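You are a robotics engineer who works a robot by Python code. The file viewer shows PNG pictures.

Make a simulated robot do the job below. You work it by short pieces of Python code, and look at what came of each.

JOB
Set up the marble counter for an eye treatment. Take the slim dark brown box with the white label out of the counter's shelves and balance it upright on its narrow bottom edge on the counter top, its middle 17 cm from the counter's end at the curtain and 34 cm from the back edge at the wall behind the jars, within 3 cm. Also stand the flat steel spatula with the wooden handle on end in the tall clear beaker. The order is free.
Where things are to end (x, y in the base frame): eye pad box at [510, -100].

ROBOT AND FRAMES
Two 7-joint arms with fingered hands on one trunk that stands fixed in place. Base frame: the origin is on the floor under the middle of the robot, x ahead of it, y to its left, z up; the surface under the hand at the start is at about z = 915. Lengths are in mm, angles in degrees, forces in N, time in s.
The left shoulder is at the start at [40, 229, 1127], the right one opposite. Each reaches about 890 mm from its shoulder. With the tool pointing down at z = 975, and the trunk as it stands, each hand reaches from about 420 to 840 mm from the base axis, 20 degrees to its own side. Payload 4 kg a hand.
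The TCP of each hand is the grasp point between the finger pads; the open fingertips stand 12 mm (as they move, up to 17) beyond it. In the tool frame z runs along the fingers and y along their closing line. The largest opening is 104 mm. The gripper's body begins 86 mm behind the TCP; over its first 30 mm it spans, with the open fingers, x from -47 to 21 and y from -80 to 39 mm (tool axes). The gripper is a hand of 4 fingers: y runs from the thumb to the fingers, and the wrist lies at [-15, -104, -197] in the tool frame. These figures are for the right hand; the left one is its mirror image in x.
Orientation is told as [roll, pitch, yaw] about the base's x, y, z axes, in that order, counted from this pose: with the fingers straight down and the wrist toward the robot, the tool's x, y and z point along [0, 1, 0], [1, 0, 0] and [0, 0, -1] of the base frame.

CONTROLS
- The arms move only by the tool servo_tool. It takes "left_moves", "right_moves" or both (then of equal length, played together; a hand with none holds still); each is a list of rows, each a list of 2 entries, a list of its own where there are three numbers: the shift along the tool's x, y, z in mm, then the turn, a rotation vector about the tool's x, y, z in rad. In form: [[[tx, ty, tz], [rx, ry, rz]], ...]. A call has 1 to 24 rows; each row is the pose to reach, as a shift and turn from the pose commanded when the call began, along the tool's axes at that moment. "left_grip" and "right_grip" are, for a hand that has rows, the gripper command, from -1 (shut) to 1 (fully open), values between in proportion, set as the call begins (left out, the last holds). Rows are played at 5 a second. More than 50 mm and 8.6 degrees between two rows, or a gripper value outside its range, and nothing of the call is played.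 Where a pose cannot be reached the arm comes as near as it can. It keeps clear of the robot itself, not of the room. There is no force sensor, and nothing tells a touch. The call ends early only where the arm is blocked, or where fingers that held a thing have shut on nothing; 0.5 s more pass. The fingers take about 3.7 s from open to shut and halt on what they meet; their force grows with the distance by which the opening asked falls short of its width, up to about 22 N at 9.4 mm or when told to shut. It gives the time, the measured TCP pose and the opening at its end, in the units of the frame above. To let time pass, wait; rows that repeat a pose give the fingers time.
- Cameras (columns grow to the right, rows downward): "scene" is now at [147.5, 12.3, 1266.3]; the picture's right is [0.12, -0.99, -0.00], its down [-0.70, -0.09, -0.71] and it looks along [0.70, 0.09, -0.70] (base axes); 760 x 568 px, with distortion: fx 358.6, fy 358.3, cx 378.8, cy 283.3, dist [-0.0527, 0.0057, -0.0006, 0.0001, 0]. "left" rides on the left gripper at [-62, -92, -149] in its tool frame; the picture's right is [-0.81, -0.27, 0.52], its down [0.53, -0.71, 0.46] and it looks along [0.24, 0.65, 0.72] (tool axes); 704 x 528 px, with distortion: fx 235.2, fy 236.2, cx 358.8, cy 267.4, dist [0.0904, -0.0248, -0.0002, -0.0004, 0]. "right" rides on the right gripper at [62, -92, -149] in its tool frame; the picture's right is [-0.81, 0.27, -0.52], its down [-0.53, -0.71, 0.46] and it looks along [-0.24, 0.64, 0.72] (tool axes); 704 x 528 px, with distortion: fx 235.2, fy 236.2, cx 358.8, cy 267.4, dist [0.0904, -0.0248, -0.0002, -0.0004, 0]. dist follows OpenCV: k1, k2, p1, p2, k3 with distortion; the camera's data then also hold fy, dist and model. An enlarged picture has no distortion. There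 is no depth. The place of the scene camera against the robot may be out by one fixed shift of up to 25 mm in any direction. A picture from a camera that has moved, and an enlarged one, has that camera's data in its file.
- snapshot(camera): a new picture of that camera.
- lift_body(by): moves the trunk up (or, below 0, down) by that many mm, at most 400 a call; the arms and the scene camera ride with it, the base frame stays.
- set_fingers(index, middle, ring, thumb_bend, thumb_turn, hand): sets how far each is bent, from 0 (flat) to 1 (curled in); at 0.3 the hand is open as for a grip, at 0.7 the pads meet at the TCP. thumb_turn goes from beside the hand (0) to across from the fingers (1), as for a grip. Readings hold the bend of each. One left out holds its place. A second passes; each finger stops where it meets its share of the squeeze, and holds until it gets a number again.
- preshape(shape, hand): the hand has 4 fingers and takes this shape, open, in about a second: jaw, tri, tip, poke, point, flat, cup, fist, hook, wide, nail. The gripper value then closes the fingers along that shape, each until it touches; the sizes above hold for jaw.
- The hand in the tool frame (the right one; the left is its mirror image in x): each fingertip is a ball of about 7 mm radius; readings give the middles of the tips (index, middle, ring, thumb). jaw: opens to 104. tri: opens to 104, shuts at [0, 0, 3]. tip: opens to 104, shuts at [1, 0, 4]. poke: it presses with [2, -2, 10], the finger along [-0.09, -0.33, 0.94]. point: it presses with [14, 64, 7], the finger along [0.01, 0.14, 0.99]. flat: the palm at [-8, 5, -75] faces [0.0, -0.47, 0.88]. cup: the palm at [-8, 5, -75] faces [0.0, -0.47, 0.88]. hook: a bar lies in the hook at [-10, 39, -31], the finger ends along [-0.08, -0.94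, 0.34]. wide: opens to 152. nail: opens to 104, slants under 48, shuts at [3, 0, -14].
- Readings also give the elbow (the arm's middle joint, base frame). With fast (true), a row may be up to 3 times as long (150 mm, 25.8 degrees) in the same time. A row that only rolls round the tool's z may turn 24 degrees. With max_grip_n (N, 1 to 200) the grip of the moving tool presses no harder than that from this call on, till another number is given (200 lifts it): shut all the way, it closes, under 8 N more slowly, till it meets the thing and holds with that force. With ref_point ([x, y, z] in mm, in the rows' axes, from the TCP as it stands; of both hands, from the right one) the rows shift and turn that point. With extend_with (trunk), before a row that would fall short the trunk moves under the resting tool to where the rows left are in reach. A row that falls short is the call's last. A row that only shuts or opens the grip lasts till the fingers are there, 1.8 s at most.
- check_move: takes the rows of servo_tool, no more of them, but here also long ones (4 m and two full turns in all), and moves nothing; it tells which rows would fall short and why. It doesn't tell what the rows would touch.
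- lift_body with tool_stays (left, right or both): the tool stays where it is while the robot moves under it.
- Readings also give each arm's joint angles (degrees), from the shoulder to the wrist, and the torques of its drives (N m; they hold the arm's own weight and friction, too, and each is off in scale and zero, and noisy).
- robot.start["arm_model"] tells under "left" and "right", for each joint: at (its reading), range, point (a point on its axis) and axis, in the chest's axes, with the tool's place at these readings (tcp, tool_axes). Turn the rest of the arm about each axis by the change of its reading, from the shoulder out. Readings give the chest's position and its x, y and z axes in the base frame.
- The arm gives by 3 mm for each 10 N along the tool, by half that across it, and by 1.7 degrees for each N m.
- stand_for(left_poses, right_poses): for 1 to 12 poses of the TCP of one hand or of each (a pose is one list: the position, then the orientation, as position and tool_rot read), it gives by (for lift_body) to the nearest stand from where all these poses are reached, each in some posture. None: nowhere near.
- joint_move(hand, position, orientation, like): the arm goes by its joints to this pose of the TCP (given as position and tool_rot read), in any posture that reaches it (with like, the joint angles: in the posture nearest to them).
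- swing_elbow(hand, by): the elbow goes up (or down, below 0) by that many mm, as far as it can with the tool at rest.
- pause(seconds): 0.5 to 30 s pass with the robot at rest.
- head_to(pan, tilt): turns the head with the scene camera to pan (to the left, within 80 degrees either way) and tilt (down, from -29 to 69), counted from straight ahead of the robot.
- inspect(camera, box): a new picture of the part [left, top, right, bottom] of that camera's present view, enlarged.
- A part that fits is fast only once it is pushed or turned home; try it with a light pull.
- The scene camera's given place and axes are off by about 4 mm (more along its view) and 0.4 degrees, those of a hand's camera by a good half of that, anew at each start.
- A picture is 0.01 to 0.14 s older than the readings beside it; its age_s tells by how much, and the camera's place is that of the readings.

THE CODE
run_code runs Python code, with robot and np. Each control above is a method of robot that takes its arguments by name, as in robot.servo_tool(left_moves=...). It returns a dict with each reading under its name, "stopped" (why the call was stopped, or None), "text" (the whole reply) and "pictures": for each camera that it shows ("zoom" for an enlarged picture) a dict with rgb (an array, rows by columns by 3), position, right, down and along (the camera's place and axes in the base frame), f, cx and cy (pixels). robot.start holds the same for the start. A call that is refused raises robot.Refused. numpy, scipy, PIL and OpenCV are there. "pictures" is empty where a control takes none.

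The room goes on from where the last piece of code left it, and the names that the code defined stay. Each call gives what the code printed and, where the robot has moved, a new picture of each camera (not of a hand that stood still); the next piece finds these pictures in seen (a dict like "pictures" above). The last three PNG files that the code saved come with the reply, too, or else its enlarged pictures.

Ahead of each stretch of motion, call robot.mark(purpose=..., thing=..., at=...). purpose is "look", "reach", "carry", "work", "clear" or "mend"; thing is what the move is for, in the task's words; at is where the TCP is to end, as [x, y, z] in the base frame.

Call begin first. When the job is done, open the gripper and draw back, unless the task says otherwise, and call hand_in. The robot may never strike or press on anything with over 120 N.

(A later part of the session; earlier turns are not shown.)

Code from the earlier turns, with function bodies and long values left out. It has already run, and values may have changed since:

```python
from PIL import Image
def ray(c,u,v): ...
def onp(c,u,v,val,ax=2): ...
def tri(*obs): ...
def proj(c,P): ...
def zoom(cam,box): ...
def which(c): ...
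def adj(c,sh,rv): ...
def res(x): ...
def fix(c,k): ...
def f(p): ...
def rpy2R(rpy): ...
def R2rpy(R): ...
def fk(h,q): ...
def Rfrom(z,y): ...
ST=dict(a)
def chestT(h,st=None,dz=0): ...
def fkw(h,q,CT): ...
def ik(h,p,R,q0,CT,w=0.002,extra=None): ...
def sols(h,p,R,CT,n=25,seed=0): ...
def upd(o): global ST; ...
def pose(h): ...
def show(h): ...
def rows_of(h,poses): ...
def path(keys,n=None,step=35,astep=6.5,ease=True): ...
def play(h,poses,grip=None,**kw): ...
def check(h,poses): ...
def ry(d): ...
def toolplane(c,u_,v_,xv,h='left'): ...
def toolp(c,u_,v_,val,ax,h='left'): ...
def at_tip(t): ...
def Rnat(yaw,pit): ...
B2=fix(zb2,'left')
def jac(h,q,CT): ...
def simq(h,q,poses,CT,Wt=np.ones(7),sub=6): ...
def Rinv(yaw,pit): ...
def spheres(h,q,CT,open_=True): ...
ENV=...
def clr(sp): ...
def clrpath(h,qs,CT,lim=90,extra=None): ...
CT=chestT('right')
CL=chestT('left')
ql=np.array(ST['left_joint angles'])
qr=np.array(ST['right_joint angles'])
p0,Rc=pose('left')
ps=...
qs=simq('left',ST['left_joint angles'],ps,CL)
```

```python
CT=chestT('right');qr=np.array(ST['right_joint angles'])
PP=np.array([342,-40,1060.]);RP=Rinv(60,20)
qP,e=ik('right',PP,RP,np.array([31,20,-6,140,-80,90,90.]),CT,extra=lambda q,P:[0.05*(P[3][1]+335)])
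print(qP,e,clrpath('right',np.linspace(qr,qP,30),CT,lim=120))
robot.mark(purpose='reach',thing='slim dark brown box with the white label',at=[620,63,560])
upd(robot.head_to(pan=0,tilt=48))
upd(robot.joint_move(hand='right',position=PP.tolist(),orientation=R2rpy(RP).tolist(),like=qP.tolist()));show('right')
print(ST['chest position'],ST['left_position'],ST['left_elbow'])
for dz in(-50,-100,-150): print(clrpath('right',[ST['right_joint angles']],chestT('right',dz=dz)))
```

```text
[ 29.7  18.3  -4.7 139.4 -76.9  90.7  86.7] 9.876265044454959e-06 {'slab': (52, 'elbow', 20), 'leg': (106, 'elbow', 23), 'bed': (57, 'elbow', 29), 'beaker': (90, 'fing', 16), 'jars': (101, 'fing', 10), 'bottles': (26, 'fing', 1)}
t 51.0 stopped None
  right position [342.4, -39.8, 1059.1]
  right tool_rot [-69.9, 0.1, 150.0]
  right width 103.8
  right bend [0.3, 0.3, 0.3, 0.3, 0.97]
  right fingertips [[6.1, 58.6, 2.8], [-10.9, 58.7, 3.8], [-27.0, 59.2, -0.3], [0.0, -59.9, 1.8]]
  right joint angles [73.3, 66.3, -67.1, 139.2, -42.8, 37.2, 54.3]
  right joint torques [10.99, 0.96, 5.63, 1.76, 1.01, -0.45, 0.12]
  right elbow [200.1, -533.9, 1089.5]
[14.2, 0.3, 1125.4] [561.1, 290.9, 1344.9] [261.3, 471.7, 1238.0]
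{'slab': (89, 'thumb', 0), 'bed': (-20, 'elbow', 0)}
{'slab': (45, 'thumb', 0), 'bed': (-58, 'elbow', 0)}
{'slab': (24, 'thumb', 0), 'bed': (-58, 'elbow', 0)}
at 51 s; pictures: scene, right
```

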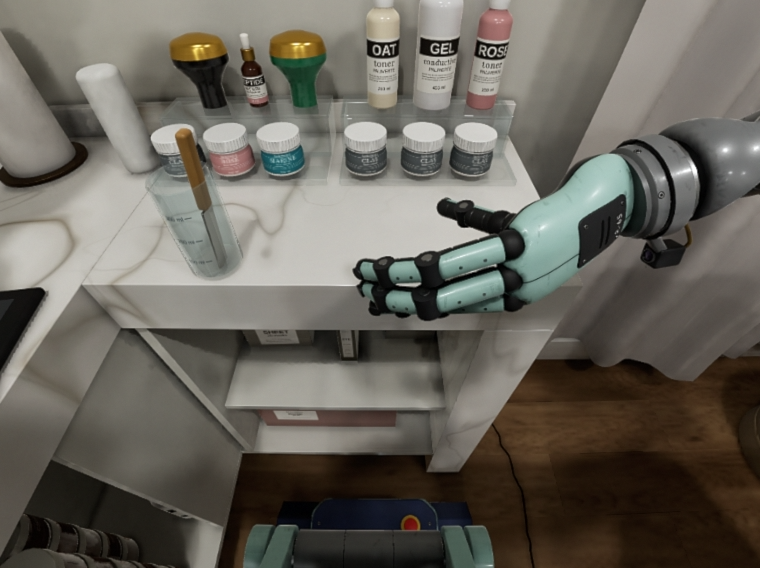

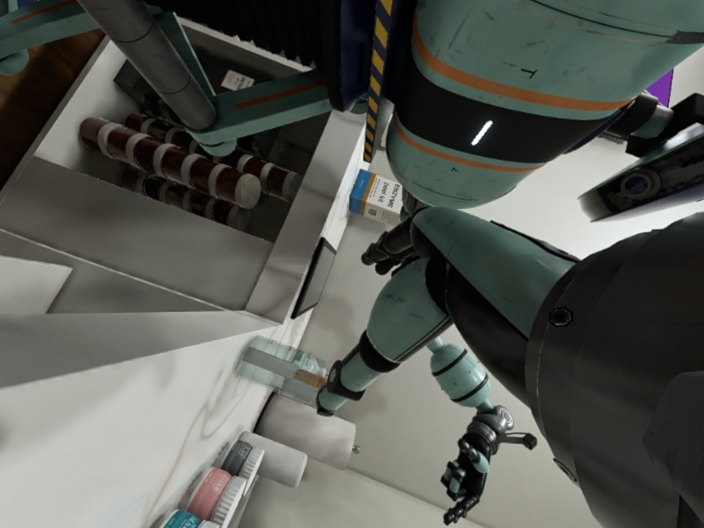

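```python
RC=fix(seen['right'],'right');SC=fix(seen['scene'],'scene')
print('knee',tri((RC,213,143),(SC,258,548)),'peel',onp(RC,349,209,915),onp(RC,361,170,915))
print('hip',onp(RC,330,90,130,1),'bellows',onp(RC,335,108,120,1),onp(RC,367,160,150,1),onp(RC,383,2,-100,1))
print('pillow top',[onp(B2,*q,-760,1) for q in((520,345),(560,430),(590,520))], [onp(B2,*q,-560,1) for q in((500,490),(470,520),(436,520))])
ENV['bed']=([-1700,-1100,0],[230,-455,870]);ENV['pillow']=([-300,-1050,850],[200,-505,985])
CT=chestT('right');qr=np.array(ST['right_joint angles'])
def swing(h,q,CT,dzs):
    p,R,P,_=fkw(h,q,CT);z0=P[3][2];out=[]
    for d in dzs:
        q,e=ik(h,p,R,q,CT,extra=lambda q,P:[0.05*(P[3][2]-z0-d)]);out.append(q)
    return np.array(out)
for P_,yw in(([342,-40,1060],60),([340,20,1050],60),([335,60,1040],55),([335,60,1000],55),([330,60,1040],45)):
    ps=path([pose('right'),(np.array(P_,float),Rinv(yw,20))],n=6);qs=simq('right',qr,ps,CT)
    z0=fkw('right',qs[-1],CT)[2][3]
    sw=swing('right',qs[-1],CT,np.linspace(0,-230,12))
    print(P_,yw,z0,'->',fkw('right',sw[-1],CT)[2][3],sw[-1],clrpath('right',np.vstack([qs,sw]),CT))
```

```text
knee (array([170.8, 127.6, 764.6]), [4.0, 4.0]) peel [-30.4 680.3 915. ] [-161.9  606.7  915. ]
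hip [ 13.6 130.  898.3] bellows [ 49.3 120.  921.3] [ 93.9 150.  995.1] [ 158.2 -100.  1008.7]
pillow top [array([ 196.3, -760. ,  969.5]), array([ 135.4, -760. ,  959. ]), array([  78.3, -760. ,  939.5])] [array([ 158.4, -560. ,  934.1]), array([ 146.9, -560. ,  901.7]), array([ 150.7, -560. ,  877.2])]
[342, -40, 1060] 60 [ 215.2 -533.5 1087.7] -> [ 240.8 -345.9  857.7] [ 30.   20.3  -5.7 139.3 -76.2  88.6  86.4] {'slab': (86, 'bulge', 17), 'bed': (-13, 'elbow', 15), 'pillow': (-33, 'elbow', 11)}
[340, 20, 1050] 60 [ 273.4 -495.4 1090.6] -> [ 254.7 -328.4  860.6] [ 32.6  18.4 -19.  139.3 -86.7  81.2  88.2] {'slab': (76, 'bulge', 17), 'bed': (18, 'elbow', 14), 'pillow': (24, 'elbow', 10)}
[335, 60, 1040] 55 [ 309.  -464.3 1128.8] -> [ 276.2 -369.2  898.8] [ 40.5  27.  -37.1 141.9 -98.2  62.6  97.1] {'slab': (86, 'bulge', 17), 'bed': (40, 'elbow', 16), 'pillow': (47, 'elbow', 0)}
[335, 60, 1000] 55 [ 307.2 -464.1 1093.7] -> [ 237.5 -363.4  863.7] [  31.1   25.9  -35.9  141.3 -100.7   64.1   89.1] {'slab': (81, 'bulge', 16), 'bed': (10, 'elbow', 15), 'pillow': (44, 'elbow', 11)}
[330, 60, 1040] 45 [ 312.9 -454.6 1075.1] -> [ 249.1 -289.5  845.1] [  30.8   12.5  -28.3  144.  -118.3   79.3  103.3] {'slab': (87, 'bulge', 16), 'bed': (44, 'elbow', 14), 'beaker': (88, 'fing', 5), 'pillow': (48, 'elbow', 0)}
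at 51 s; pictures: none, as the robot has not moved
```

```python
zk=zoom('right',[0,0,380,200]);zk2=zoom('scene',[220,480,520,568])
Image.fromarray((255*(zk['rgb']/255.)**0.55).astype(np.uint8)).save('k1.png');Image.fromarray(zk2['rgb']).save('k2.png')
print(zk['position'],zk2['position'])
```

```text
[ 342.1 -224.4 1054.6] [ 143.5    0.2 1259.6]
at 53 s; pictures: k1.png, k2.png
```

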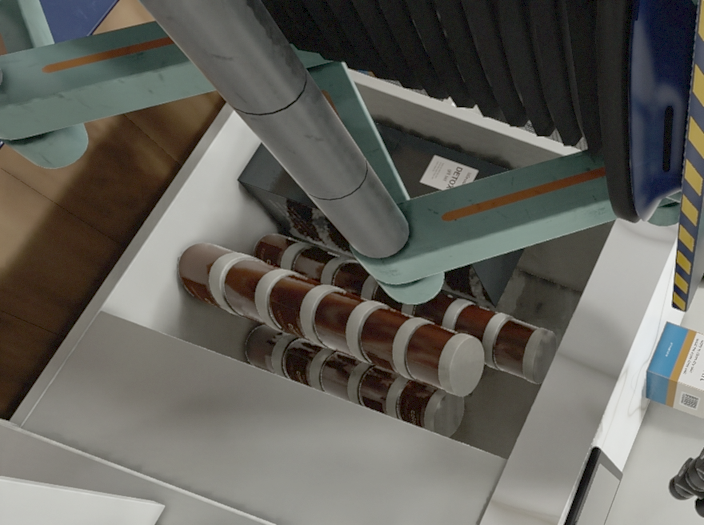

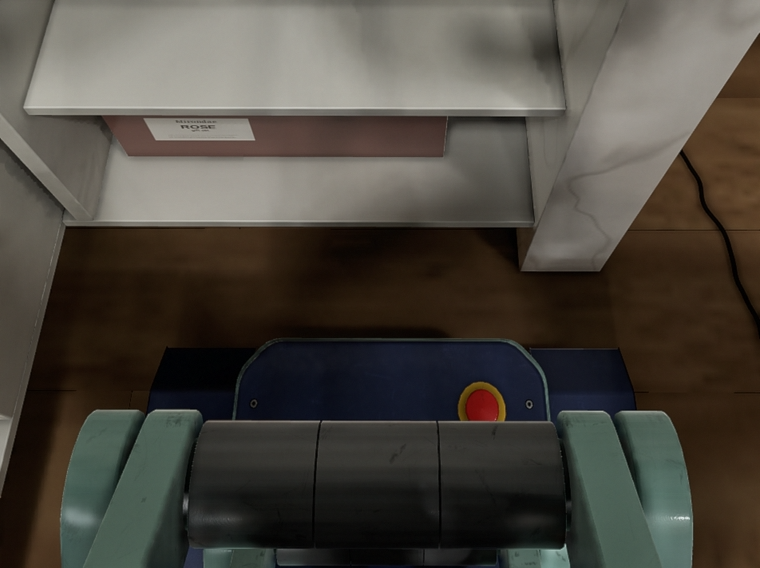

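```python
play('right',path([pose('right'),(np.array([332,70,1055.]),Rinv(55,20))],step=25),grip=0.75)
CT=chestT('right');qr=np.array(ST['right_joint angles']);z0=fkw('right',qr,CT)[2][3]
by=852-z0[2];sw=swing('right',qr,CT,np.linspace(0,by,16));c=clrpath('right',sw,CT);print(by,fkw('right',sw[-1],CT)[2][3],sw[-1],c)
if min(v[0] for v in c.values())>30:
    o=upd(robot.swing_elbow(hand='right',by=float(by)));show('right')
    for dz in(-50,-100,-150): print(clrpath('right',[ST['right_joint angles']],chestT('right',dz=dz)))
```

```text
t 56.7 stopped None
  right position [331.5, 68.6, 1054.8]
  right tool_rot [-69.9, -0.4, 145.7]
  right width 89.8
  right bend [0.35, 0.35, 0.35, 0.36, 0.98]
  right fingertips [[6.0, 52.4, 4.1], [-10.9, 53.2, 4.0], [-27.6, 53.0, 0.1], [0.1, -53.2, 3.1]]
  right joint angles [94.2, 45.8, -91.2, 141.4, -91.4, 14.6, 106.8]
  right joint torques [13.19, -2.66, 6.6, 1.53, 0.42, -0.66, 0.08]
  right elbow [301.1, -455.9, 1146.6]
-288.9155292072078 [ 263.5 -269.6  852. ] [  33.4    8.7  -26.   141.4 -102.3   83.1   96.5] {'slab': (82, 'bulge', 15), 'bed': (60, 'elbow', 11), 'pillow': (80, 'elbow', 7)}
t 59.4 stopped None
  right position [331.7, 71.0, 1054.3]
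  right tool_rot [-70.2, -0.1, 145.2]
  right width 89.8
  right bend [0.35, 0.35, 0.35, 0.36, 0.98]
  right fingertips [[6.0, 52.4, 4.1], [-10.9, 53.2, 4.0], [-27.6, 53.0, 0.1], [0.1, -53.2, 3.1]]
  right joint angles [33.1, 8.8, -26.1, 141.7, -103.0, 83.0, 96.3]
  right joint torques [12.36, -3.62, 2.37, 5.36, 0.2, -0.75, 0.21]
  right elbow [250.0, -267.8, 851.1]
{'slab': (63, 'bulge', 0)}
{'slab': (52, 'thumb', 0), 'leg': (83, 'bulge', 0)}
{'slab': (37, 'thumb', 0), 'leg': (62, 'bulge', 0)}
at 59 s; pictures: scene, right
```

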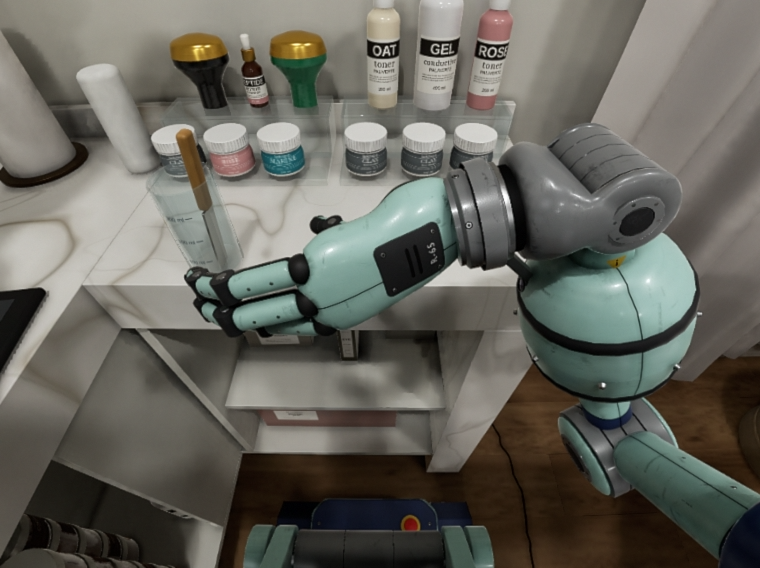

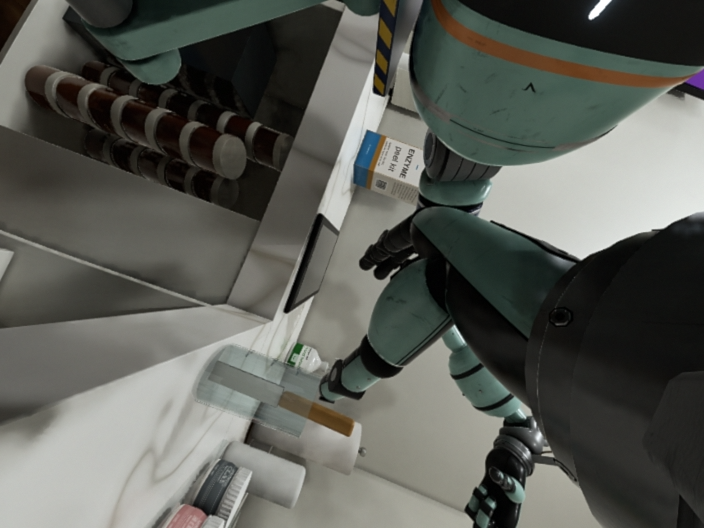

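```python
c=clrpath('left',[ST['left_joint angles']],chestT('left',dz=-150),lim=120);print(c)
assert min(v[0] for v in c.values())>30
o=upd(robot.lift_body(by=-150));show('right');print(ST['chest position'],ST['left_position'],ST['left_elbow'])
print(chestT('right')[1])
zc=zoom('scene',[250,250,450,400])
```

```text
{'lcounter': (38, 'drum', 0), 'beaker': (100, 'thumb', 0), 'bottles': (94, 'fing', 0), 'cyl': (107, 'fing', 0)}
t 63.9 stopped None
  right position [331.8, 69.4, 907.7]
  right tool_rot [-70.2, 0.0, 145.1]
  right width 89.8
  right bend [0.35, 0.35, 0.35, 0.36, 0.98]
  right fingertips [[6.0, 52.4, 4.1], [-10.9, 53.2, 4.0], [-27.6, 53.0, 0.1], [0.1, -53.2, 3.1]]
  right joint angles [33.4, 8.6, -25.9, 141.5, -103.0, 83.3, 96.4]
  right joint torques [11.43, -3.73, 2.69, 5.02, 0.23, -0.89, 0.14]
  right elbow [249.8, -267.1, 709.5]
[13.7, -0.2, 976.9] [561.0, 291.6, 1196.7] [259.8, 470.1, 1088.8]
[ 28.8  -0.2 977.7]
at 64 s; pictures: scene, right, left, 121_zoom.png
```

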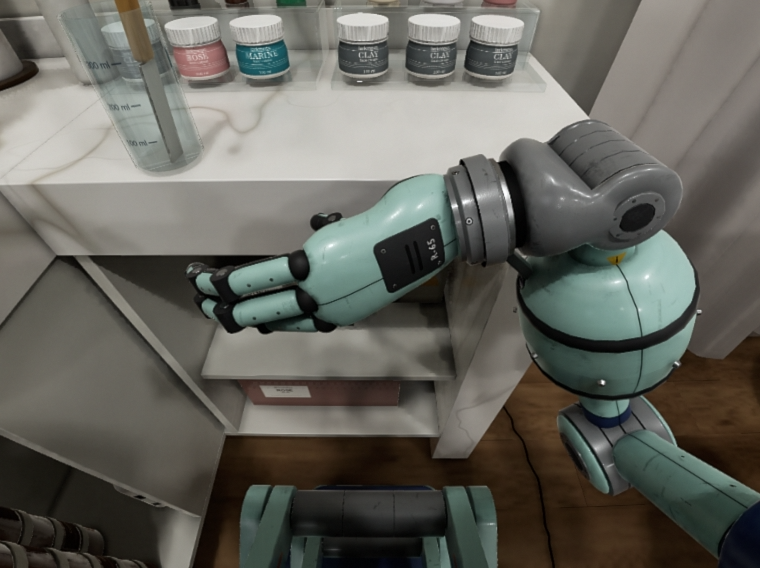

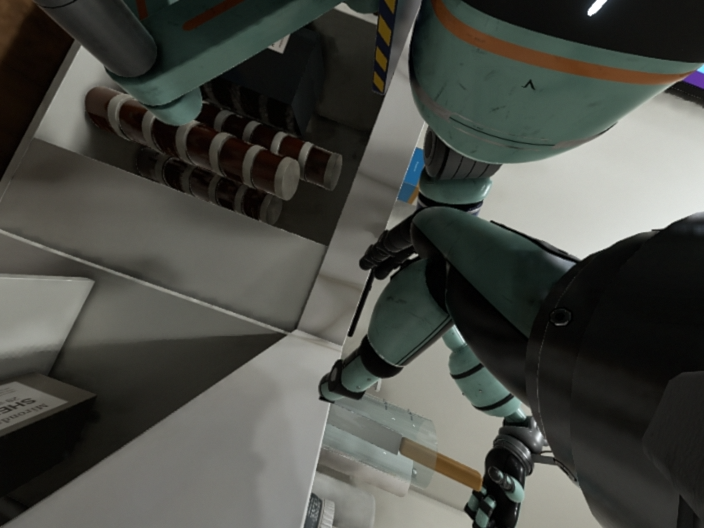

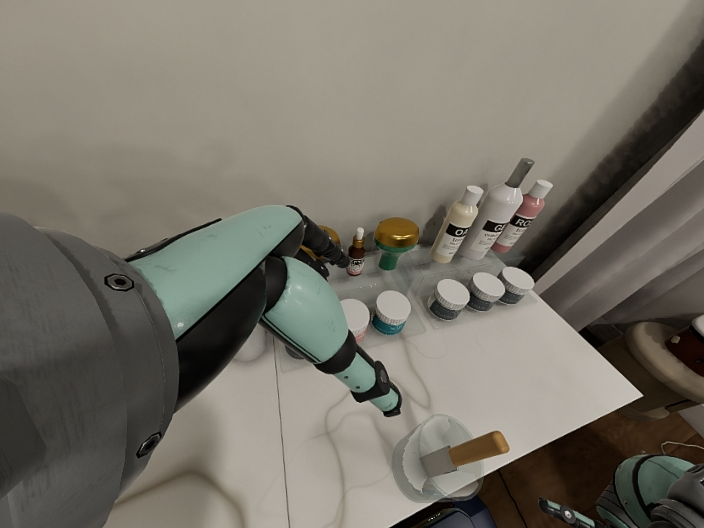

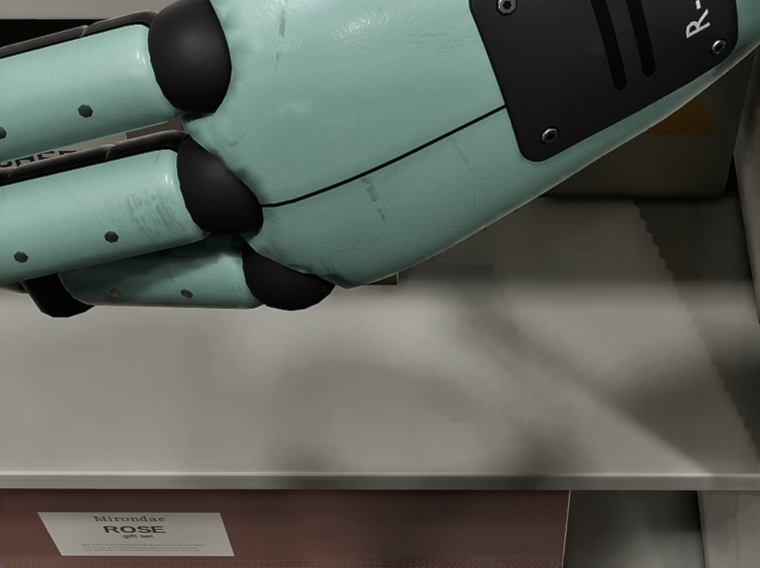

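```python
RC=fix(seen['right'],'right');SC=fix(seen['scene'],'scene')
print('bar end',tri((RC,132,62),(SC,293,514)),'shelf corner',tri((RC,94,280),(SC,202,374)))
ENV['lift']=([-200,-140,0],[220,140,700])
CT=chestT('right');qr=np.array(ST['right_joint angles'])
for keys in ([([345,20,760],55,20),([420,20,650],32,17),([505,55,590],6,15),([545,63,570],0,15),([615,63,560],0,15)],
             [([345,60,760],55,20),([440,65,660],40,17),([515,63,595],12,15),([545,63,570],0,15),([615,63,560],0,15)],
             [([345,70,750],60,20),([470,80,680],55,17),([530,70,600],25,15),([545,63,570],0,15),([615,63,560],0,15)]):
    ps=path([pose('right')]+[(np.array(k[0],float),Rinv(k[1],k[2])) for k in keys],n=24,ease=False)
    qs=simq('right',qr,ps,CT)
    print(qs[-1],qs[:,3].max(),qs[:,4].min(),clrpath('right',qs,CT));print('   ',[fkw('right',q,CT)[2][3].round().tolist() for q in qs[2::3]])
    check('right',ps)
```

```text
bar end (array([197.4,  85.7, 651.3]), [3.2, 3.2]) shelf corner (array([460.9, 342.9, 453.8]), [0.1, 0.1])
[   9.4  -11.   -18.6   79.2 -134.3   22.    44.2] 142.09788902324703 -141.52237948961346 {'slab': (32, 'thumb', 3), 'leg': (62, 'wrist', 6), 'shelf': (65, 'cam', 23), 'bed': (59, 'elbow', 6), 'lift': (-66, 'bulge', 17)}
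    [[188.0, -312.0, 670.0], [130.0, -336.0, 658.0], [75.0, -330.0, 648.0], [46.0, -303.0, 640.0], [31.0, -258.0, 634.0], [28.0, -191.0, 635.0], [61.0, -143.0, 643.0], [133.0, -154.0, 650.0]]
every row is in reach
right fingertips at the last pose, as now bent (base frame): [[616.0, 116.0, 551.0], [621.0, 116.0, 567.0], [621.0, 116.0, 584.0], [617.0, 10.0, 557.0]]
[   9.9   -9.8  -20.2   79.2 -135.3   21.    47. ] 141.54971377789386 -142.68422171229236 {'slab': (32, 'thumb', 3), 'leg': (26, 'wrist', 11), 'shelf': (65, 'cam', 23), 'bed': (81, 'elbow', 6), 'lift': (-66, 'bulge', 18)}
    [[188.0, -298.0, 667.0], [138.0, -315.0, 654.0], [106.0, -309.0, 645.0], [105.0, -288.0, 641.0], [83.0, -255.0, 634.0], [66.0, -210.0, 633.0], [60.0, -150.0, 641.0], [135.0, -160.0, 649.0]]
right hand would fall short: row 18, 19, 20, 21, 22, 23, 24 (row 18: the arm would meet the robot's body; short by 7.0 mm and 2.0 degrees; another posture of the arm reaches the last pose; with extend_with the robot looks for a place from which the rows are in reach)
right fingertips at the last pose, as now bent (base frame): [[616.0, 116.0, 551.0], [621.0, 116.0, 567.0], [621.0, 116.0, 584.0], [617.0, 10.0, 557.0]]
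[   9.3  -11.5  -18.    79.2 -134.    22.4   43.3] 140.71547179261128 -140.55080776805758 {'slab': (-2, 'wrist', 8), 'leg': (-9, 'wrist', 9), 'shelf': (65, 'cam', 23), 'bed': (86, 'elbow', 5), 'lift': (-66, 'bulge', 20)}
    [[180.0, -299.0, 663.0], [143.0, -311.0, 654.0], [166.0, -292.0, 657.0], [172.0, -272.0, 656.0], [138.0, -250.0, 643.0], [99.0, -215.0, 635.0], [61.0, -152.0, 641.0], [132.0, -151.0, 650.0]]
every row is in reach
right fingertips at the last pose, as now bent (base frame): [[616.0, 116.0, 551.0], [621.0, 116.0, 567.0], [621.0, 116.0, 584.0], [617.0, 10.0, 557.0]]
at 66 s; pictures: scene
```

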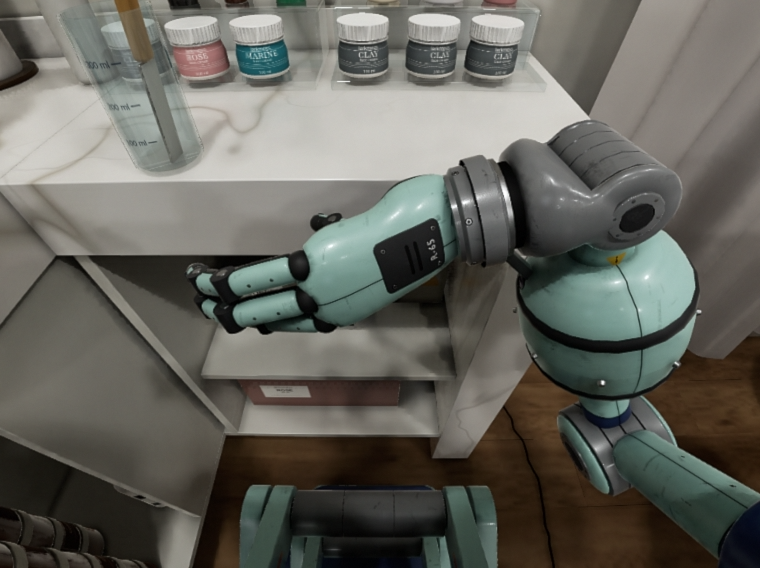

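```python
ENV['lift']=([-200,-140,0],[224,140,678]);ENV['lift2']=([-200,-140,0],[120,140,745])
ENV['rbox']=([643,-160,450],[850,-27,700]);ENV['lbox']=([622,158,450],[850,330,620])
def liftclr(q,CT):
    c=clr(spheres('right',q,CT));return min(c['lift'][0],c['lift2'][0])
def simav(q,poses,CT,margin=8):
    out=[];q=np.array(q,float)
    for ps_ in poses:
        q=simq('right',q,[ps_],CT,sub=3)[-1]
        for it in range(60):
            if liftclr(q,CT)>=margin: break
            p,R,P,J=jac('right',q,CT);n=np.linalg.svd(J)[2][-1]
            d=fkw('right',q+n,CT)[2][3]-P[3]
            ax=P[5]-P[1];out_dir=np.cross(ax,[0,0,1]);out_dir/=np.linalg.norm(out_dir)
            q=simq('right',q+n*np.sign(d@out_dir+d[2])*2,[ps_],CT,sub=1)[-1]
        out.append(q.copy())
    return np.array(out)
def byW(W,yw,pt):
    R=Rinv(yw,pt);return (np.array(W,float)-R@[-15,-104,-197],R)
for Ws in ([([325,-145,870],55,20),([350,-150,790],52,20),([372,-125,725],35,17),([400,-88,650],15,15),([428,-41,625],0,15)],
           [([325,-160,870],55,20),([345,-175,790],52,20),([365,-145,725],36,17),([405,-92,650],16,14),([428,-41,620],0,13)]):
    keys=[pose('right')]+[byW(*w) for w in Ws];print([k[0] for k in keys])
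    ps=path(keys,n=24,ease=False)
    for mg in(-100,0,15):
        qs=simav(qr,ps,CT,mg)
        print(mg,qs[-1],qs[:,3].max().round(),qs[:,4].min().round(),qs[:,5].min().round(),clrpath('right',qs,CT));print('   ',[fkw('right',q,CT)[2][3].round().tolist() for q in qs[2::3]])
    check('right',ps)
```

```text
[array([331.8,  69.4, 907.7]), array([343. ,  62.1, 788.5]), array([378.9,  55.9, 708.5]), array([463.1,  65.7, 653.1]), array([553.1,  60.7, 584.5]), array([614.4,  63. , 559.5])]
-100 [   9.3  -11.2  -18.3   79.3 -134.1   22.2   43.7] 142.0 -134.0 22.0 {'slab': (30, 'thumb', 4), 'leg': (25, 'wrist', 14), 'shelf': (65, 'cam', 23), 'bed': (79, 'elbow', 8), 'lift': (-45, 'elbow', 23), 'lift2': (-41, 'elbow', 23), 'rbox': (32, 'thumb', 23), 'lbox': (13, 'fing', 23)}
    [[201.0, -292.0, 671.0], [152.0, -310.0, 656.0], [122.0, -318.0, 651.0], [108.0, -302.0, 644.0], [106.0, -272.0, 638.0], [104.0, -241.0, 636.0], [114.0, -203.0, 638.0], [132.0, -153.0, 650.0]]
0 [  15.     0.2  -34.4   79.3 -153.8   13.6   80.7] 142.0 -154.0 14.0 {'slab': (30, 'thumb', 4), 'leg': (25, 'wrist', 14), 'shelf': (65, 'cam', 23), 'bed': (79, 'elbow', 8), 'lift': (0, 'bulge', 20), 'lift2': (24, 'elbow', 22), 'rbox': (32, 'thumb', 23), 'lbox': (13, 'fing', 23)}
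    [[201.0, -292.0, 671.0], [152.0, -310.0, 656.0], [122.0, -318.0, 651.0], [108.0, -302.0, 644.0], [111.0, -283.0, 641.0], [126.0, -282.0, 644.0], [144.0, -259.0, 645.0], [162.0, -213.0, 650.0]]
15 [  16.9    2.9  -38.8   79.3 -164.    12.3   95.7] 142.0 -164.0 12.0 {'slab': (30, 'thumb', 4), 'leg': (25, 'wrist', 14), 'shelf': (65, 'cam', 23), 'bed': (79, 'elbow', 8), 'lift': (15, 'bulge', 16), 'lift2': (44, 'elbow', 23), 'rbox': (33, 'thumb', 23), 'lbox': (13, 'fing', 23)}
    [[201.0, -292.0, 671.0], [152.0, -310.0, 656.0], [122.0, -318.0, 651.0], [108.0, -302.0, 644.0], [126.0, -309.0, 649.0], [144.0, -307.0, 653.0], [165.0, -286.0, 655.0], [173.0, -227.0, 653.0]]
every row is in reach
right fingertips at the last pose, as now bent (base frame): [[616.0, 116.0, 550.0], [620.0, 116.0, 567.0], [620.0, 116.0, 583.0], [616.0, 10.0, 556.0]]
[array([331.8,  69.4, 907.7]), array([343. ,  47.1, 788.5]), array([373.9,  30.9, 708.5]), array([452.7,  47.3, 653.1]), array([556.6,  59.7, 587.8]), array([616.6,  63. , 561.1])]
-100 [   9.4  -11.1  -18.4   78.3 -128.9   20.5   37.5] 142.0 -129.0 21.0 {'slab': (30, 'thumb', 4), 'leg': (19, 'wrist', 15), 'shelf': (60, 'cam', 23), 'bed': (64, 'elbow', 8), 'lift': (-45, 'elbow', 23), 'lift2': (-40, 'elbow', 23), 'rbox': (31, 'thumb', 23), 'lbox': (13, 'fing', 23)}
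    [[198.0, -298.0, 671.0], [145.0, -321.0, 657.0], [109.0, -333.0, 653.0], [94.0, -313.0, 645.0], [94.0, -277.0, 638.0], [103.0, -239.0, 635.0], [116.0, -199.0, 639.0], [133.0, -153.0, 650.0]]
0 [  14.9   -0.   -34.3   78.3 -150.    11.3   75.5] 142.0 -150.0 11.0 {'slab': (30, 'thumb', 4), 'leg': (19, 'wrist', 15), 'shelf': (60, 'cam', 23), 'bed': (64, 'elbow', 8), 'lift': (0, 'bulge', 15), 'lift2': (19, 'elbow', 22), 'rbox': (31, 'thumb', 23), 'lbox': (13, 'fing', 23)}
    [[198.0, -298.0, 671.0], [145.0, -321.0, 657.0], [109.0, -333.0, 653.0], [94.0, -313.0, 645.0], [94.0, -277.0, 638.0], [121.0, -275.0, 642.0], [145.0, -253.0, 645.0], [162.0, -212.0, 650.0]]
15 [  17.     2.8  -38.9   78.3 -164.     9.8   94.8] 142.0 -164.0 10.0 {'slab': (30, 'thumb', 4), 'leg': (19, 'wrist', 15), 'shelf': (60, 'cam', 23), 'bed': (64, 'elbow', 8), 'lift': (15, 'bulge', 14), 'lift2': (44, 'elbow', 23), 'rbox': (31, 'thumb', 23), 'lbox': (12, 'fing', 23)}
    [[198.0, -298.0, 671.0], [145.0, -321.0, 657.0], [109.0, -333.0, 653.0], [94.0, -313.0, 645.0], [108.0, -304.0, 644.0], [138.0, -302.0, 650.0], [163.0, -278.0, 653.0], [173.0, -227.0, 653.0]]
every row is in reach
right fingertips at the last pose, as now bent (base frame): [[618.0, 116.0, 552.0], [622.0, 116.0, 568.0], [622.0, 116.0, 585.0], [618.0, 10.0, 558.0]]
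at 69 s; pictures: scene
```

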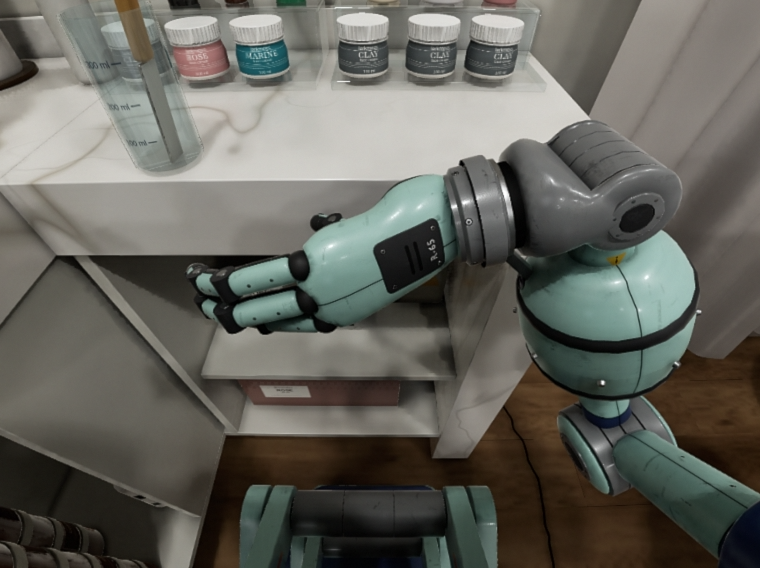

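```python
keys=[pose('right'),byW([322,-143,870],55,20),byW([345,-145,785],51,20),byW([368,-115,710],31,17)]
ps=path(keys,step=24,astep=5);qs=simav(qr,ps,CT,5);print(len(ps),clrpath('right',qs,CT))
play('right',ps);print(ST['chest position'],clrpath('right',[ST['right_joint angles']],chestT('right')))
```

```text
18 {'slab': (32, 'thumb', 5), 'leg': (34, 'wrist', 17), 'bed': (81, 'elbow', 9), 'lift': (5, 'bulge', 14), 'lift2': (72, 'bulge', 12)}
t 75.0 stopped None
  right position [470.9, 70.1, 635.2]
  right tool_rot [-72.8, -0.2, 120.8]
  right width 89.8
  right bend [0.35, 0.35, 0.35, 0.36, 0.98]
  right fingertips [[6.0, 52.4, 4.1], [-10.9, 53.2, 4.0], [-27.6, 53.0, 0.1], [0.1, -53.2, 3.1]]
  right joint angles [6.5, 13.3, -32.3, 110.1, -116.6, 44.6, 53.4]
  right joint torques [9.31, -5.28, 2.67, 11.68, 0.87, -0.42, 0.19]
  right elbow [106.1, -293.1, 643.6]
[14.1, -0.4, 977.0] {'slab': (82, 'wrist', 0), 'leg': (36, 'wrist', 0), 'lift': (-1, 'bulge', 0), 'lift2': (78, 'bulge', 0)}
at 75 s; pictures: scene, right
```

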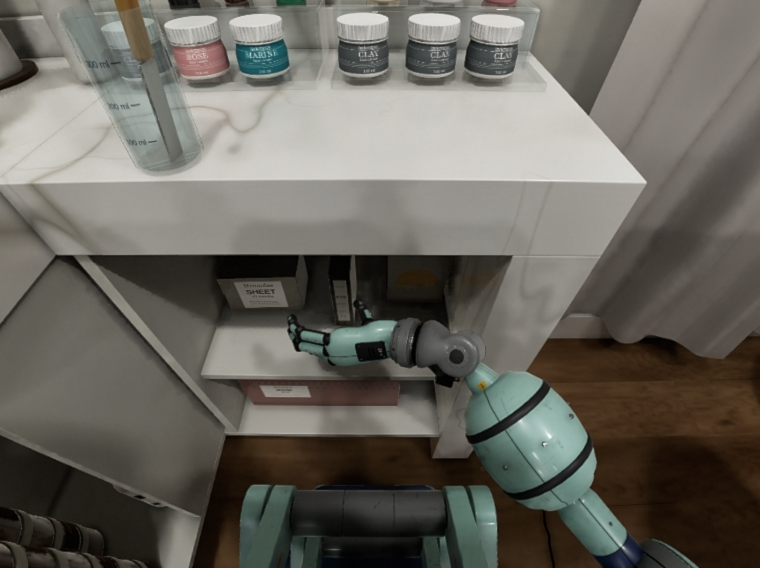

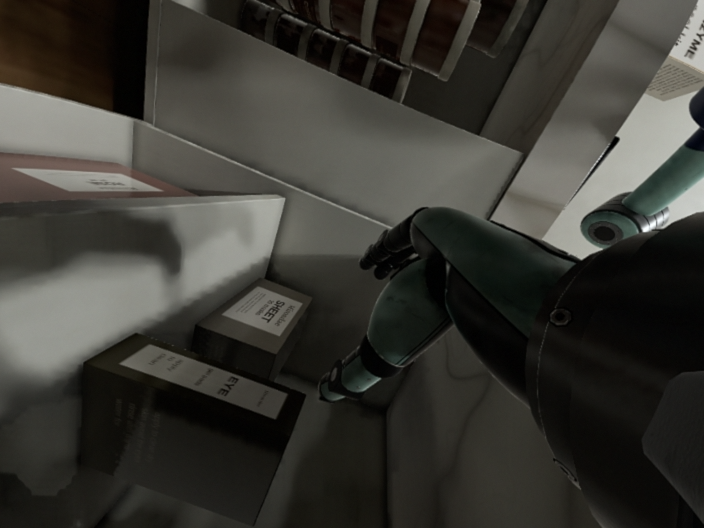

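```python
zr=zoom('right',[60,300,360,528]);zs=zoom('scene',[290,245,400,335])
def br(z_,n,g=0.5): Image.fromarray((255*(z_['rgb']/255.)**g).astype(np.uint8)).save(n)
br(zr,'r.png');br(zs,'s.png')
```

```text
at 77 s; pictures: r.png, s.png
```

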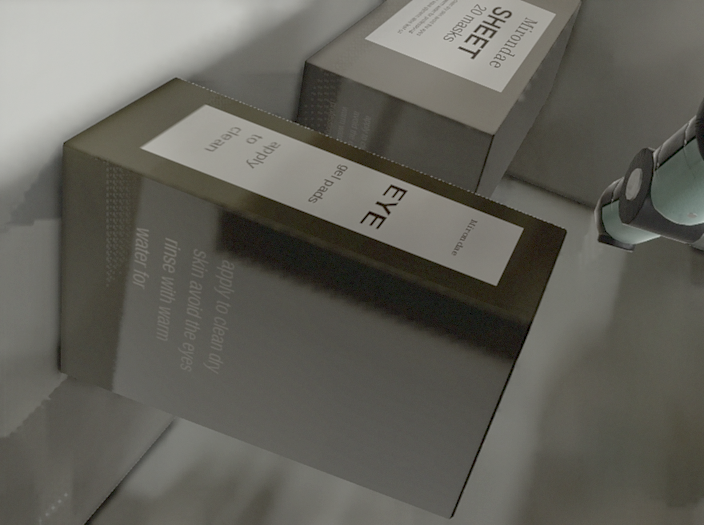

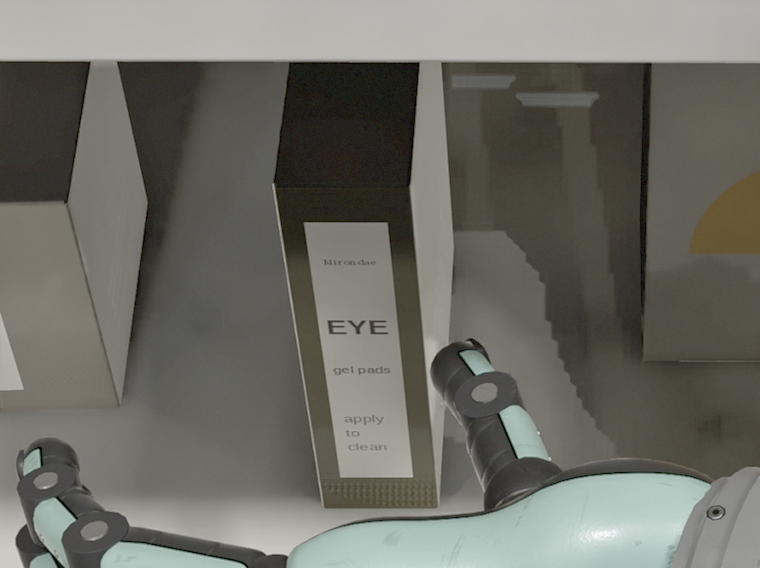

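```python
A_=fix(zr,'right');B_=fix(zs,'scene');BX={}
for n,l,s_ in(('botL',(177,78),(323,508)),('botR',(63,143),(438,508)),('topL',(567,230),(274,186)),('topR',(527,326),(411,186)),('backbotR',(61,370),(454,250)),('sheetB',(305,60),(119,406)),('sheetT',(494,136),(66,203))):
    w,e=tri((A_,*l),(B_,*s_));BX[n]=w;print(n,w,e,tri((zr,*l),(B_,*s_))[0])
print('back top',onp(A_,452,518,BX['topR'][1],1),onp(A_,61,370,BX['botR'][1],1))
p0,Rc=pose('right');print(proj(B_,[p0+Rc@np.array(t) for t in ST['right_fingertips']]))
```

```text
botL [576.2  81.7 460.7] [2.0, 2.0] [575.4  81.6 461.6]
botR [575.4  42.2 461.2] [1.6, 1.6] [574.5  42.2 462.2]
topL [575.8  81.2 623.9] [1.5, 1.5] [575.6  81.3 623.9]
topR [576.2  41.7 623.1] [1.3, 1.3] [576.1  41.9 623. ]
backbotR [690.6  41.2 462.9] [1.3, 1.3] [689.8  41.5 463.3]
sheetB [619.3 158.3 460.1] [1.1, 1.1] [618.6 158.2 460.9]
sheetT [618.7 157.5 569.4] [1.8, 1.8] [618.3 157.5 569.6]
back top [694.5  41.7 625.1] [695.9  42.2 461. ]
[[ 87.2 552.3]
 [ 65.7 502.6]
 [ 52.3 457.9]
 [456.8 366. ]]
at 77 s; pictures: none, as the robot has not moved
```

```python
ENV['shelf']=([455,-165,440],[850,360,461]);ENV['lbox']=([618,157,450],[850,330,570])
CT=chestT('right');qr=np.array(ST['right_joint angles'])
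GB=np.array([618,61.8,566.]);RB=Rinv(0,15)
keys=[pose('right'),byW([398,-82,656],13,15),(GB,RB)]
ps=path(keys,step=18,astep=4);qs=simav(qr,ps,CT,0);print(len(ps),clrpath('right',qs,CT))
lo_,hi_=np.array([576,42,461]),np.array([694,81.5,624])
print([round(min(np.linalg.norm(np.maximum(0,np.maximum(lo_-(p+R@t),p+R@t-hi_)))-7 for t in np.array([[6,46,4],[-28,46,0],[0,-46,3]]))) for p,R in ps])
o=check('right',ps)
if 'every row' in o['text']:
    robot.mark(purpose='reach',thing='slim dark brown box with the white label',at=GB.tolist())
    play('right',ps,grip=0.52);print(ST['chest position'],clrpath('right',[ST['right_joint angles']],chestT('right')))
    zs=zoom('scene',[280,240,430,360]);br(zs,'s.png',0.6)
```

```text
12 {'slab': (83, 'wrist', 0), 'leg': (35, 'wrist', 2), 'shelf': (60, 'cam', 11), 'lift': (0, 'bulge', 2), 'lift2': (22, 'elbow', 9), 'rbox': (29, 'thumb', 11), 'lbox': (12, 'fing', 11)}
[71, 63, 52, 41, 31, 23, 19, 19, 19, 19, 19, 19]
right hand would fall short: row 12 (row 12: the arm would meet the robot's body; short by 3.0 mm and 1.0 degrees; another posture of the arm reaches the last pose; with extend_with the robot looks for a place from which the rows are in reach)
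right fingertips at the last pose, as now bent (base frame): [[621.0, 114.0, 560.0], [625.0, 114.0, 577.0], [625.0, 114.0, 593.0], [622.0, 8.0, 567.0]]
at 79 s; pictures: scene
```

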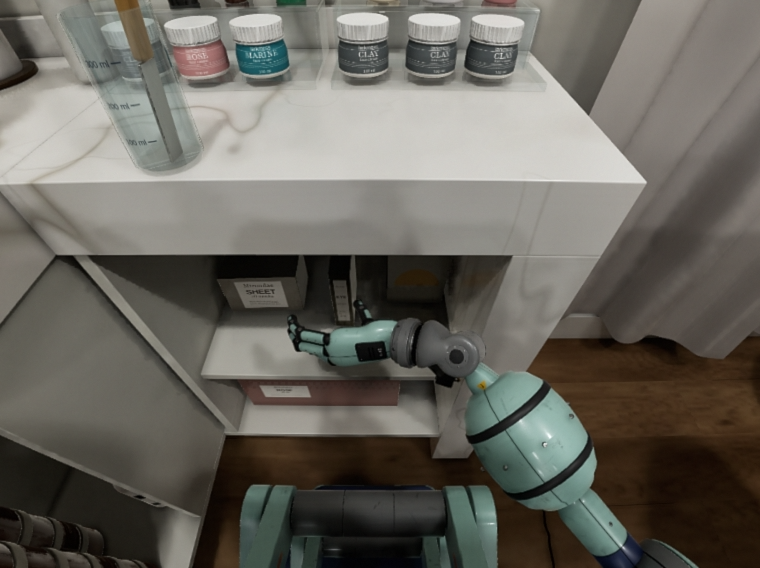

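```python
def nullswing(q,CT,deg):
    p,R,P,J=jac('right',q,CT);out=[np.array(q,float)]
    for i in range(deg):
        _,_,P,J=jac('right',out[-1],CT);n=np.linalg.svd(J)[2][-1]
        d=fkw('right',out[-1]+n,CT)[2][3]-P[3];od=np.cross(P[5]-P[1],[0,0,1]);od/=np.linalg.norm(od)
        out.append(simq('right',out[-1]+n*np.sign(d@od+d[2]),[(p,R)],CT,sub=1)[-1])
    return np.array(out)
sw=nullswing(qr,CT,60);e0=fkw('right',qr,CT)[2][3]
for k in(0,15,25,35,45,60):
    qs=simq('right',sw[k],ps,CT)
    print(k,fkw('right',sw[k],CT)[2][3],'dz',(fkw('right',sw[k],CT)[2][3]-e0)[2].round(),'end',fkw('right',qs[-1],CT)[2][3],qs[-1],qs[:,4].min().round(),{a:b for a,b in clrpath('right',np.vstack([sw[k:k+1],qs]),CT).items() if a in('leg','bed','lift','lift2')})
```

```text
0 [ 112.3 -291.7  642.2] dz 0.0 end [ 141.4 -169.5  647.7] [  11.1   -7.9  -22.4   80.1 -138.5   20.6   53.2] -138.0 {'leg': (35, 'wrist', 3), 'lift': (-32, 'fore', 11), 'lift2': (-22, 'elbow', 12)}
15 [ 137.1 -326.7  656.3] dz 14.0 end [ 149.3 -186.3  647.4] [  12.5   -4.7  -26.7   80.1 -142.6   18.2   61.9] -143.0 {'leg': (35, 'wrist', 3), 'bed': (70, 'elbow', 0), 'lift': (-23, 'fore', 12), 'lift2': (-3, 'elbow', 12)}
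25 [ 154.4 -346.2  668.1] dz 26.0 end [ 153.9 -195.1  647.8] [  13.4   -3.1  -29.    80.1 -145.5   17.    67.4] -145.0 {'leg': (35, 'wrist', 3), 'bed': (51, 'elbow', 0), 'lift': (-15, 'fore', 12), 'lift2': (7, 'elbow', 12)}
35 [ 171.4 -362.4  681.1] dz 39.0 end [ 158.2 -202.5  648.4] [  14.2   -1.7  -31.1   80.1 -148.5   16.    72.5] -149.0 {'leg': (35, 'wrist', 3), 'bed': (35, 'elbow', 0), 'lift': (-8, 'fore', 12), 'lift2': (15, 'elbow', 12)}
45 [ 187.6 -375.4  694.4] dz 52.0 end [ 162.1 -208.9  649.3] [  14.9   -0.5  -32.8   80.1 -151.6   15.3   77.5] -152.0 {'leg': (35, 'wrist', 3), 'bed': (22, 'elbow', 0), 'lift': (-2, 'fore', 12), 'lift2': (23, 'elbow', 12)}
60 [ 208.8 -388.9  713.3] dz 71.0 end [ 167.6 -217.3  650.8] [  16.     1.1  -35.3   80.1 -156.3   14.3   84.7] -156.0 {'leg': (35, 'wrist', 3), 'bed': (8, 'elbow', 0), 'lift': (6, 'fore', 12), 'lift2': (33, 'elbow', 12)}
at 79 s; pictures: none, as the robot has not moved
```

```python
robot.mark(purpose='reach',thing='slim dark brown box with the white label',at=GB.tolist())
upd(robot.swing_elbow(hand='right',by=32));show('right')
CT=chestT('right');qr=np.array(ST['right_joint angles'])
ps=path([pose('right'),byW([398,-82,656],13,15),(GB,RB)],step=18,astep=4)
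qs=simq('right',qr,ps,CT);print(clrpath('right',qs,CT))
o=check('right',ps)
if 'every row' in o['text']:
    play('right',ps,grip=0.52);print(ST['chest position'],clrpath('right',[ST['right_joint angles']],chestT('right')))
    zs=zoom('scene',[280,240,430,360]);br(zs,'s.png',0.6)
```

```text
t 80.3 stopped None
  right position [471.7, 68.6, 636.1]
  right tool_rot [-72.8, -0.1, 120.8]
  right width 89.8
  right bend [0.35, 0.35, 0.35, 0.36, 0.98]
  right fingertips [[6.0, 52.4, 4.1], [-10.9, 53.2, 4.0], [-27.6, 53.0, 0.1], [0.1, -53.2, 3.1]]
  right joint angles [15.0, 23.5, -45.1, 110.0, -115.5, 32.0, 63.1]
  right joint torques [10.9, -2.89, 3.47, 10.91, 0.79, -0.49, 0.11]
  right elbow [142.7, -346.7, 670.3]
{'slab': (82, 'wrist', 0), 'leg': (34, 'wrist', 1), 'shelf': (60, 'cam', 11), 'bed': (52, 'elbow', 0), 'lift': (-15, 'fore', 11), 'lift2': (6, 'elbow', 11), 'rbox': (29, 'thumb', 11), 'lbox': (12, 'fing', 11)}
right hand would fall short: row 11, 12 (row 11: the arm would meet the robot's body; short by 11.0 mm and 2.0 degrees; another posture of the arm reaches the last pose; with extend_with the robot looks for a place from which the rows are in reach)
right fingertips at the last pose, as now bent (base frame): [[620.0, 115.0, 559.0], [624.0, 115.0, 576.0], [625.0, 115.0, 592.0], [621.0, 9.0, 565.0]]
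at 80 s; pictures: scene
```

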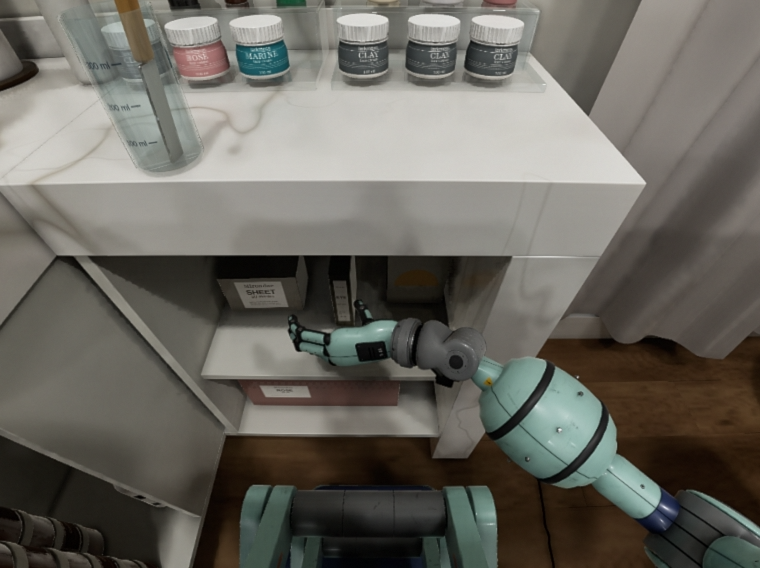

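```python
def chk(h,poses):
    t=robot.check_move(**{h+'_moves':rows_of(h,poses)})['text'].split('\n')[0]
    return t.replace('right hand would fall short: ','')[:120]
for pit in(8,15,22,30):
  for gz in(555,575):
    for n in(8,16):
        ps=path([pose('right'),(np.array([555,61,gz+25.]),Rinv(13,pit)),(np.array([618,61.8,gz*1.]),Rinv(0,pit))],n=n)
        qs=simq('right',qr,ps,CT);c=clrpath('right',qs,CT)
        print(pit,gz,n,qs[-1].round(),fkw('right',qs[-1],CT)[2][3].round(),c['leg'],'|',chk('right',ps))
```

```text
8 555 8 [  16.    1.  -37.   74. -124.    3.   49.] [ 167. -219.  652.] (35, 'wrist', 0) | row 7, 8 (row 7: the arm would meet the robot's body; short by 9.0 mm and 2.0 degrees; another posture of the arm reache
8 555 16 [  16.    1.  -37.   74. -124.    3.   48.] [ 167. -218.  652.] (35, 'wrist', 0) | row 14, 15, 16 (row 14: the arm would meet the robot's body; short by 9.0 mm and 2.0 degrees; another posture of the arm
8 575 8 [  14.   -1.  -33.   78. -134.    8.   55.] [ 156. -208.  649.] (35, 'wrist', 0) | row 8 (row 8: the arm would meet the robot's body; short by 8.0 mm and 2.0 degrees; another posture of the arm reaches t
8 575 16 [  14.   -1.  -33.   78. -134.    8.   55.] [ 156. -208.  649.] (35, 'wrist', 0) | row 15, 16 (row 15: the arm would meet the robot's body; short by 7.0 mm and 1.0 degrees; another posture of the arm rea
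15 555 8 [  14.   -3.  -30.   78. -142.   15.   64.] [ 156. -197.  650.] (35, 'wrist', 0) | row 8 (row 8: the arm would meet the robot's body; short by 8.0 mm and 2.0 degrees; another posture of the arm reaches t
15 555 16 [  14.   -3.  -30.   78. -142.   15.   64.] [ 156. -197.  650.] (35, 'wrist', 0) | row 15, 16 (row 15: the arm would meet the robot's body; short by 6.0 mm and 1.0 degrees; another posture of the arm rea
15 575 8 [  13.   -3.  -29.   82. -147.   18.   69.] [ 153. -194.  649.] (34, 'wrist', 1) | row 8 (row 8: the arm would meet the robot's body; short by 8.0 mm and 2.0 degrees; another posture of the arm reaches t
15 575 16 [  13.   -3.  -29.   82. -147.   18.   69.] [ 153. -194.  649.] (34, 'wrist', 2) | row 15, 16 (row 15: the arm would meet the robot's body; short by 6.0 mm and 1.0 degrees; another posture of the arm rea
22 555 8 [  15.   -4.  -28.   80. -151.   24.   77.] [ 162. -193.  652.] (34, 'wrist', 0) | every row is in reach
22 555 16 [  15.   -4.  -28.   80. -151.   24.   77.] [ 162. -193.  652.] (34, 'wrist', 1) | every row is in reach
22 575 8 [  15.   -3.  -28.   84. -154.   27.   81.] [ 162. -194.  652.] (33, 'wrist', 1) | every row is in reach
22 575 16 [  15.   -3.  -28.   84. -154.   27.   81.] [ 162. -193.  652.] (33, 'wrist', 3) | every row is in reach
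30 555 8 [  18.   -2.  -30.   81. -155.   32.   89.] [ 179. -199.  658.] (30, 'bulge', 6) | every row is in reach
30 555 16 [  18.   -2.  -30.   81. -155.   32.   89.] [ 179. -199.  658.] (30, 'bulge', 12) | every row is in reach
30 575 8 [  18.   -2.  -30.   84. -157.   36.   92.] [ 181. -201.  658.] (28, 'bulge', 6) | every row is in reach
30 575 16 [  18.   -2.  -30.   84. -157.   36.   92.] [ 181. -201.  658.] (28, 'bulge', 12) | every row is in reach
at 84 s; pictures: scene
```

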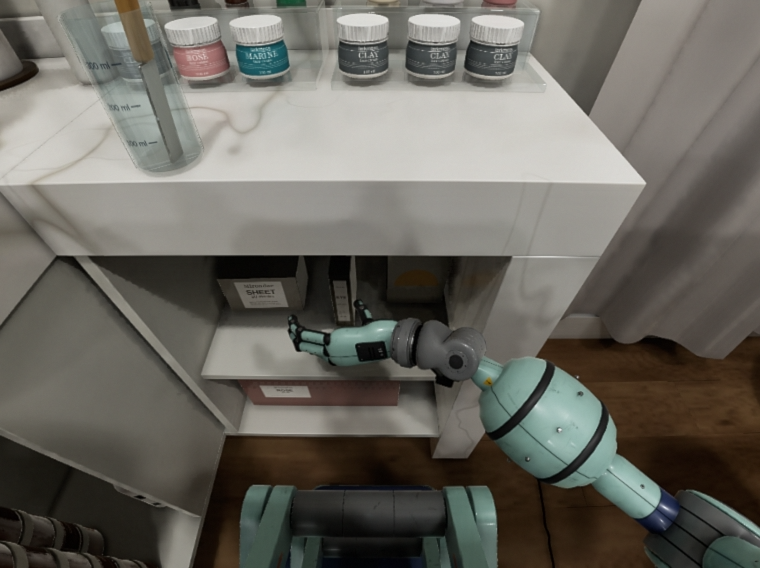

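```python
GB=np.array([618,61.8,577.]);RB=Rinv(0,25)
ps=path([pose('right'),(np.array([550,62,600.]),Rinv(13,24)),(GB,RB)],step=17,astep=4)
qs=simq('right',qr,ps,CT);print(clrpath('right',qs,CT));t=chk('right',ps);print(t)
if 'every row' in t:
    robot.mark(purpose='reach',thing='slim dark brown box with the white label',at=GB.tolist())
    play('right',ps,grip=0.52);print(ST['chest position'],clrpath('right',[ST['right_joint angles']],chestT('right')))
    zs=zoom('scene',[280,240,430,360]);br(zs,'s.png',0.6)
```

```text
{'slab': (81, 'wrist', 0), 'leg': (34, 'wrist', 1), 'bed': (53, 'elbow', 0), 'lift': (-8, 'fore', 11), 'lift2': (14, 'elbow', 11), 'rbox': (29, 'thumb', 11), 'lbox': (16, 'fing', 11)}
every row is in reach
t 89.8 stopped None
  right position [618.4, 61.9, 576.9]
  right tool_rot [-64.9, -0.2, 90.3]
  right width 80.2
  right bend [0.39, 0.39, 0.39, 0.39, 0.99]
  right fingertips [[5.8, 47.4, 4.3], [-11.1, 47.2, 4.0], [-27.0, 46.4, 0.6], [0.6, -48.3, 3.5]]
  right joint angles [21.0, 4.3, -39.3, 84.2, -161.1, 27.0, 102.9]
  right joint torques [12.86, -7.52, 2.55, 12.49, 0.18, -0.72, 0.1]
  right elbow [187.8, -236.4, 667.2]
[13.6, -0.5, 978.5] {'leg': (20, 'bulge', 0), 'lift': (32, 'fore', 0), 'lift2': (63, 'elbow', 0), 'rbox': (28, 'thumb', 0), 'lbox': (16, 'fing', 0)}
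at 90 s; pictures: scene, right, s.png
```

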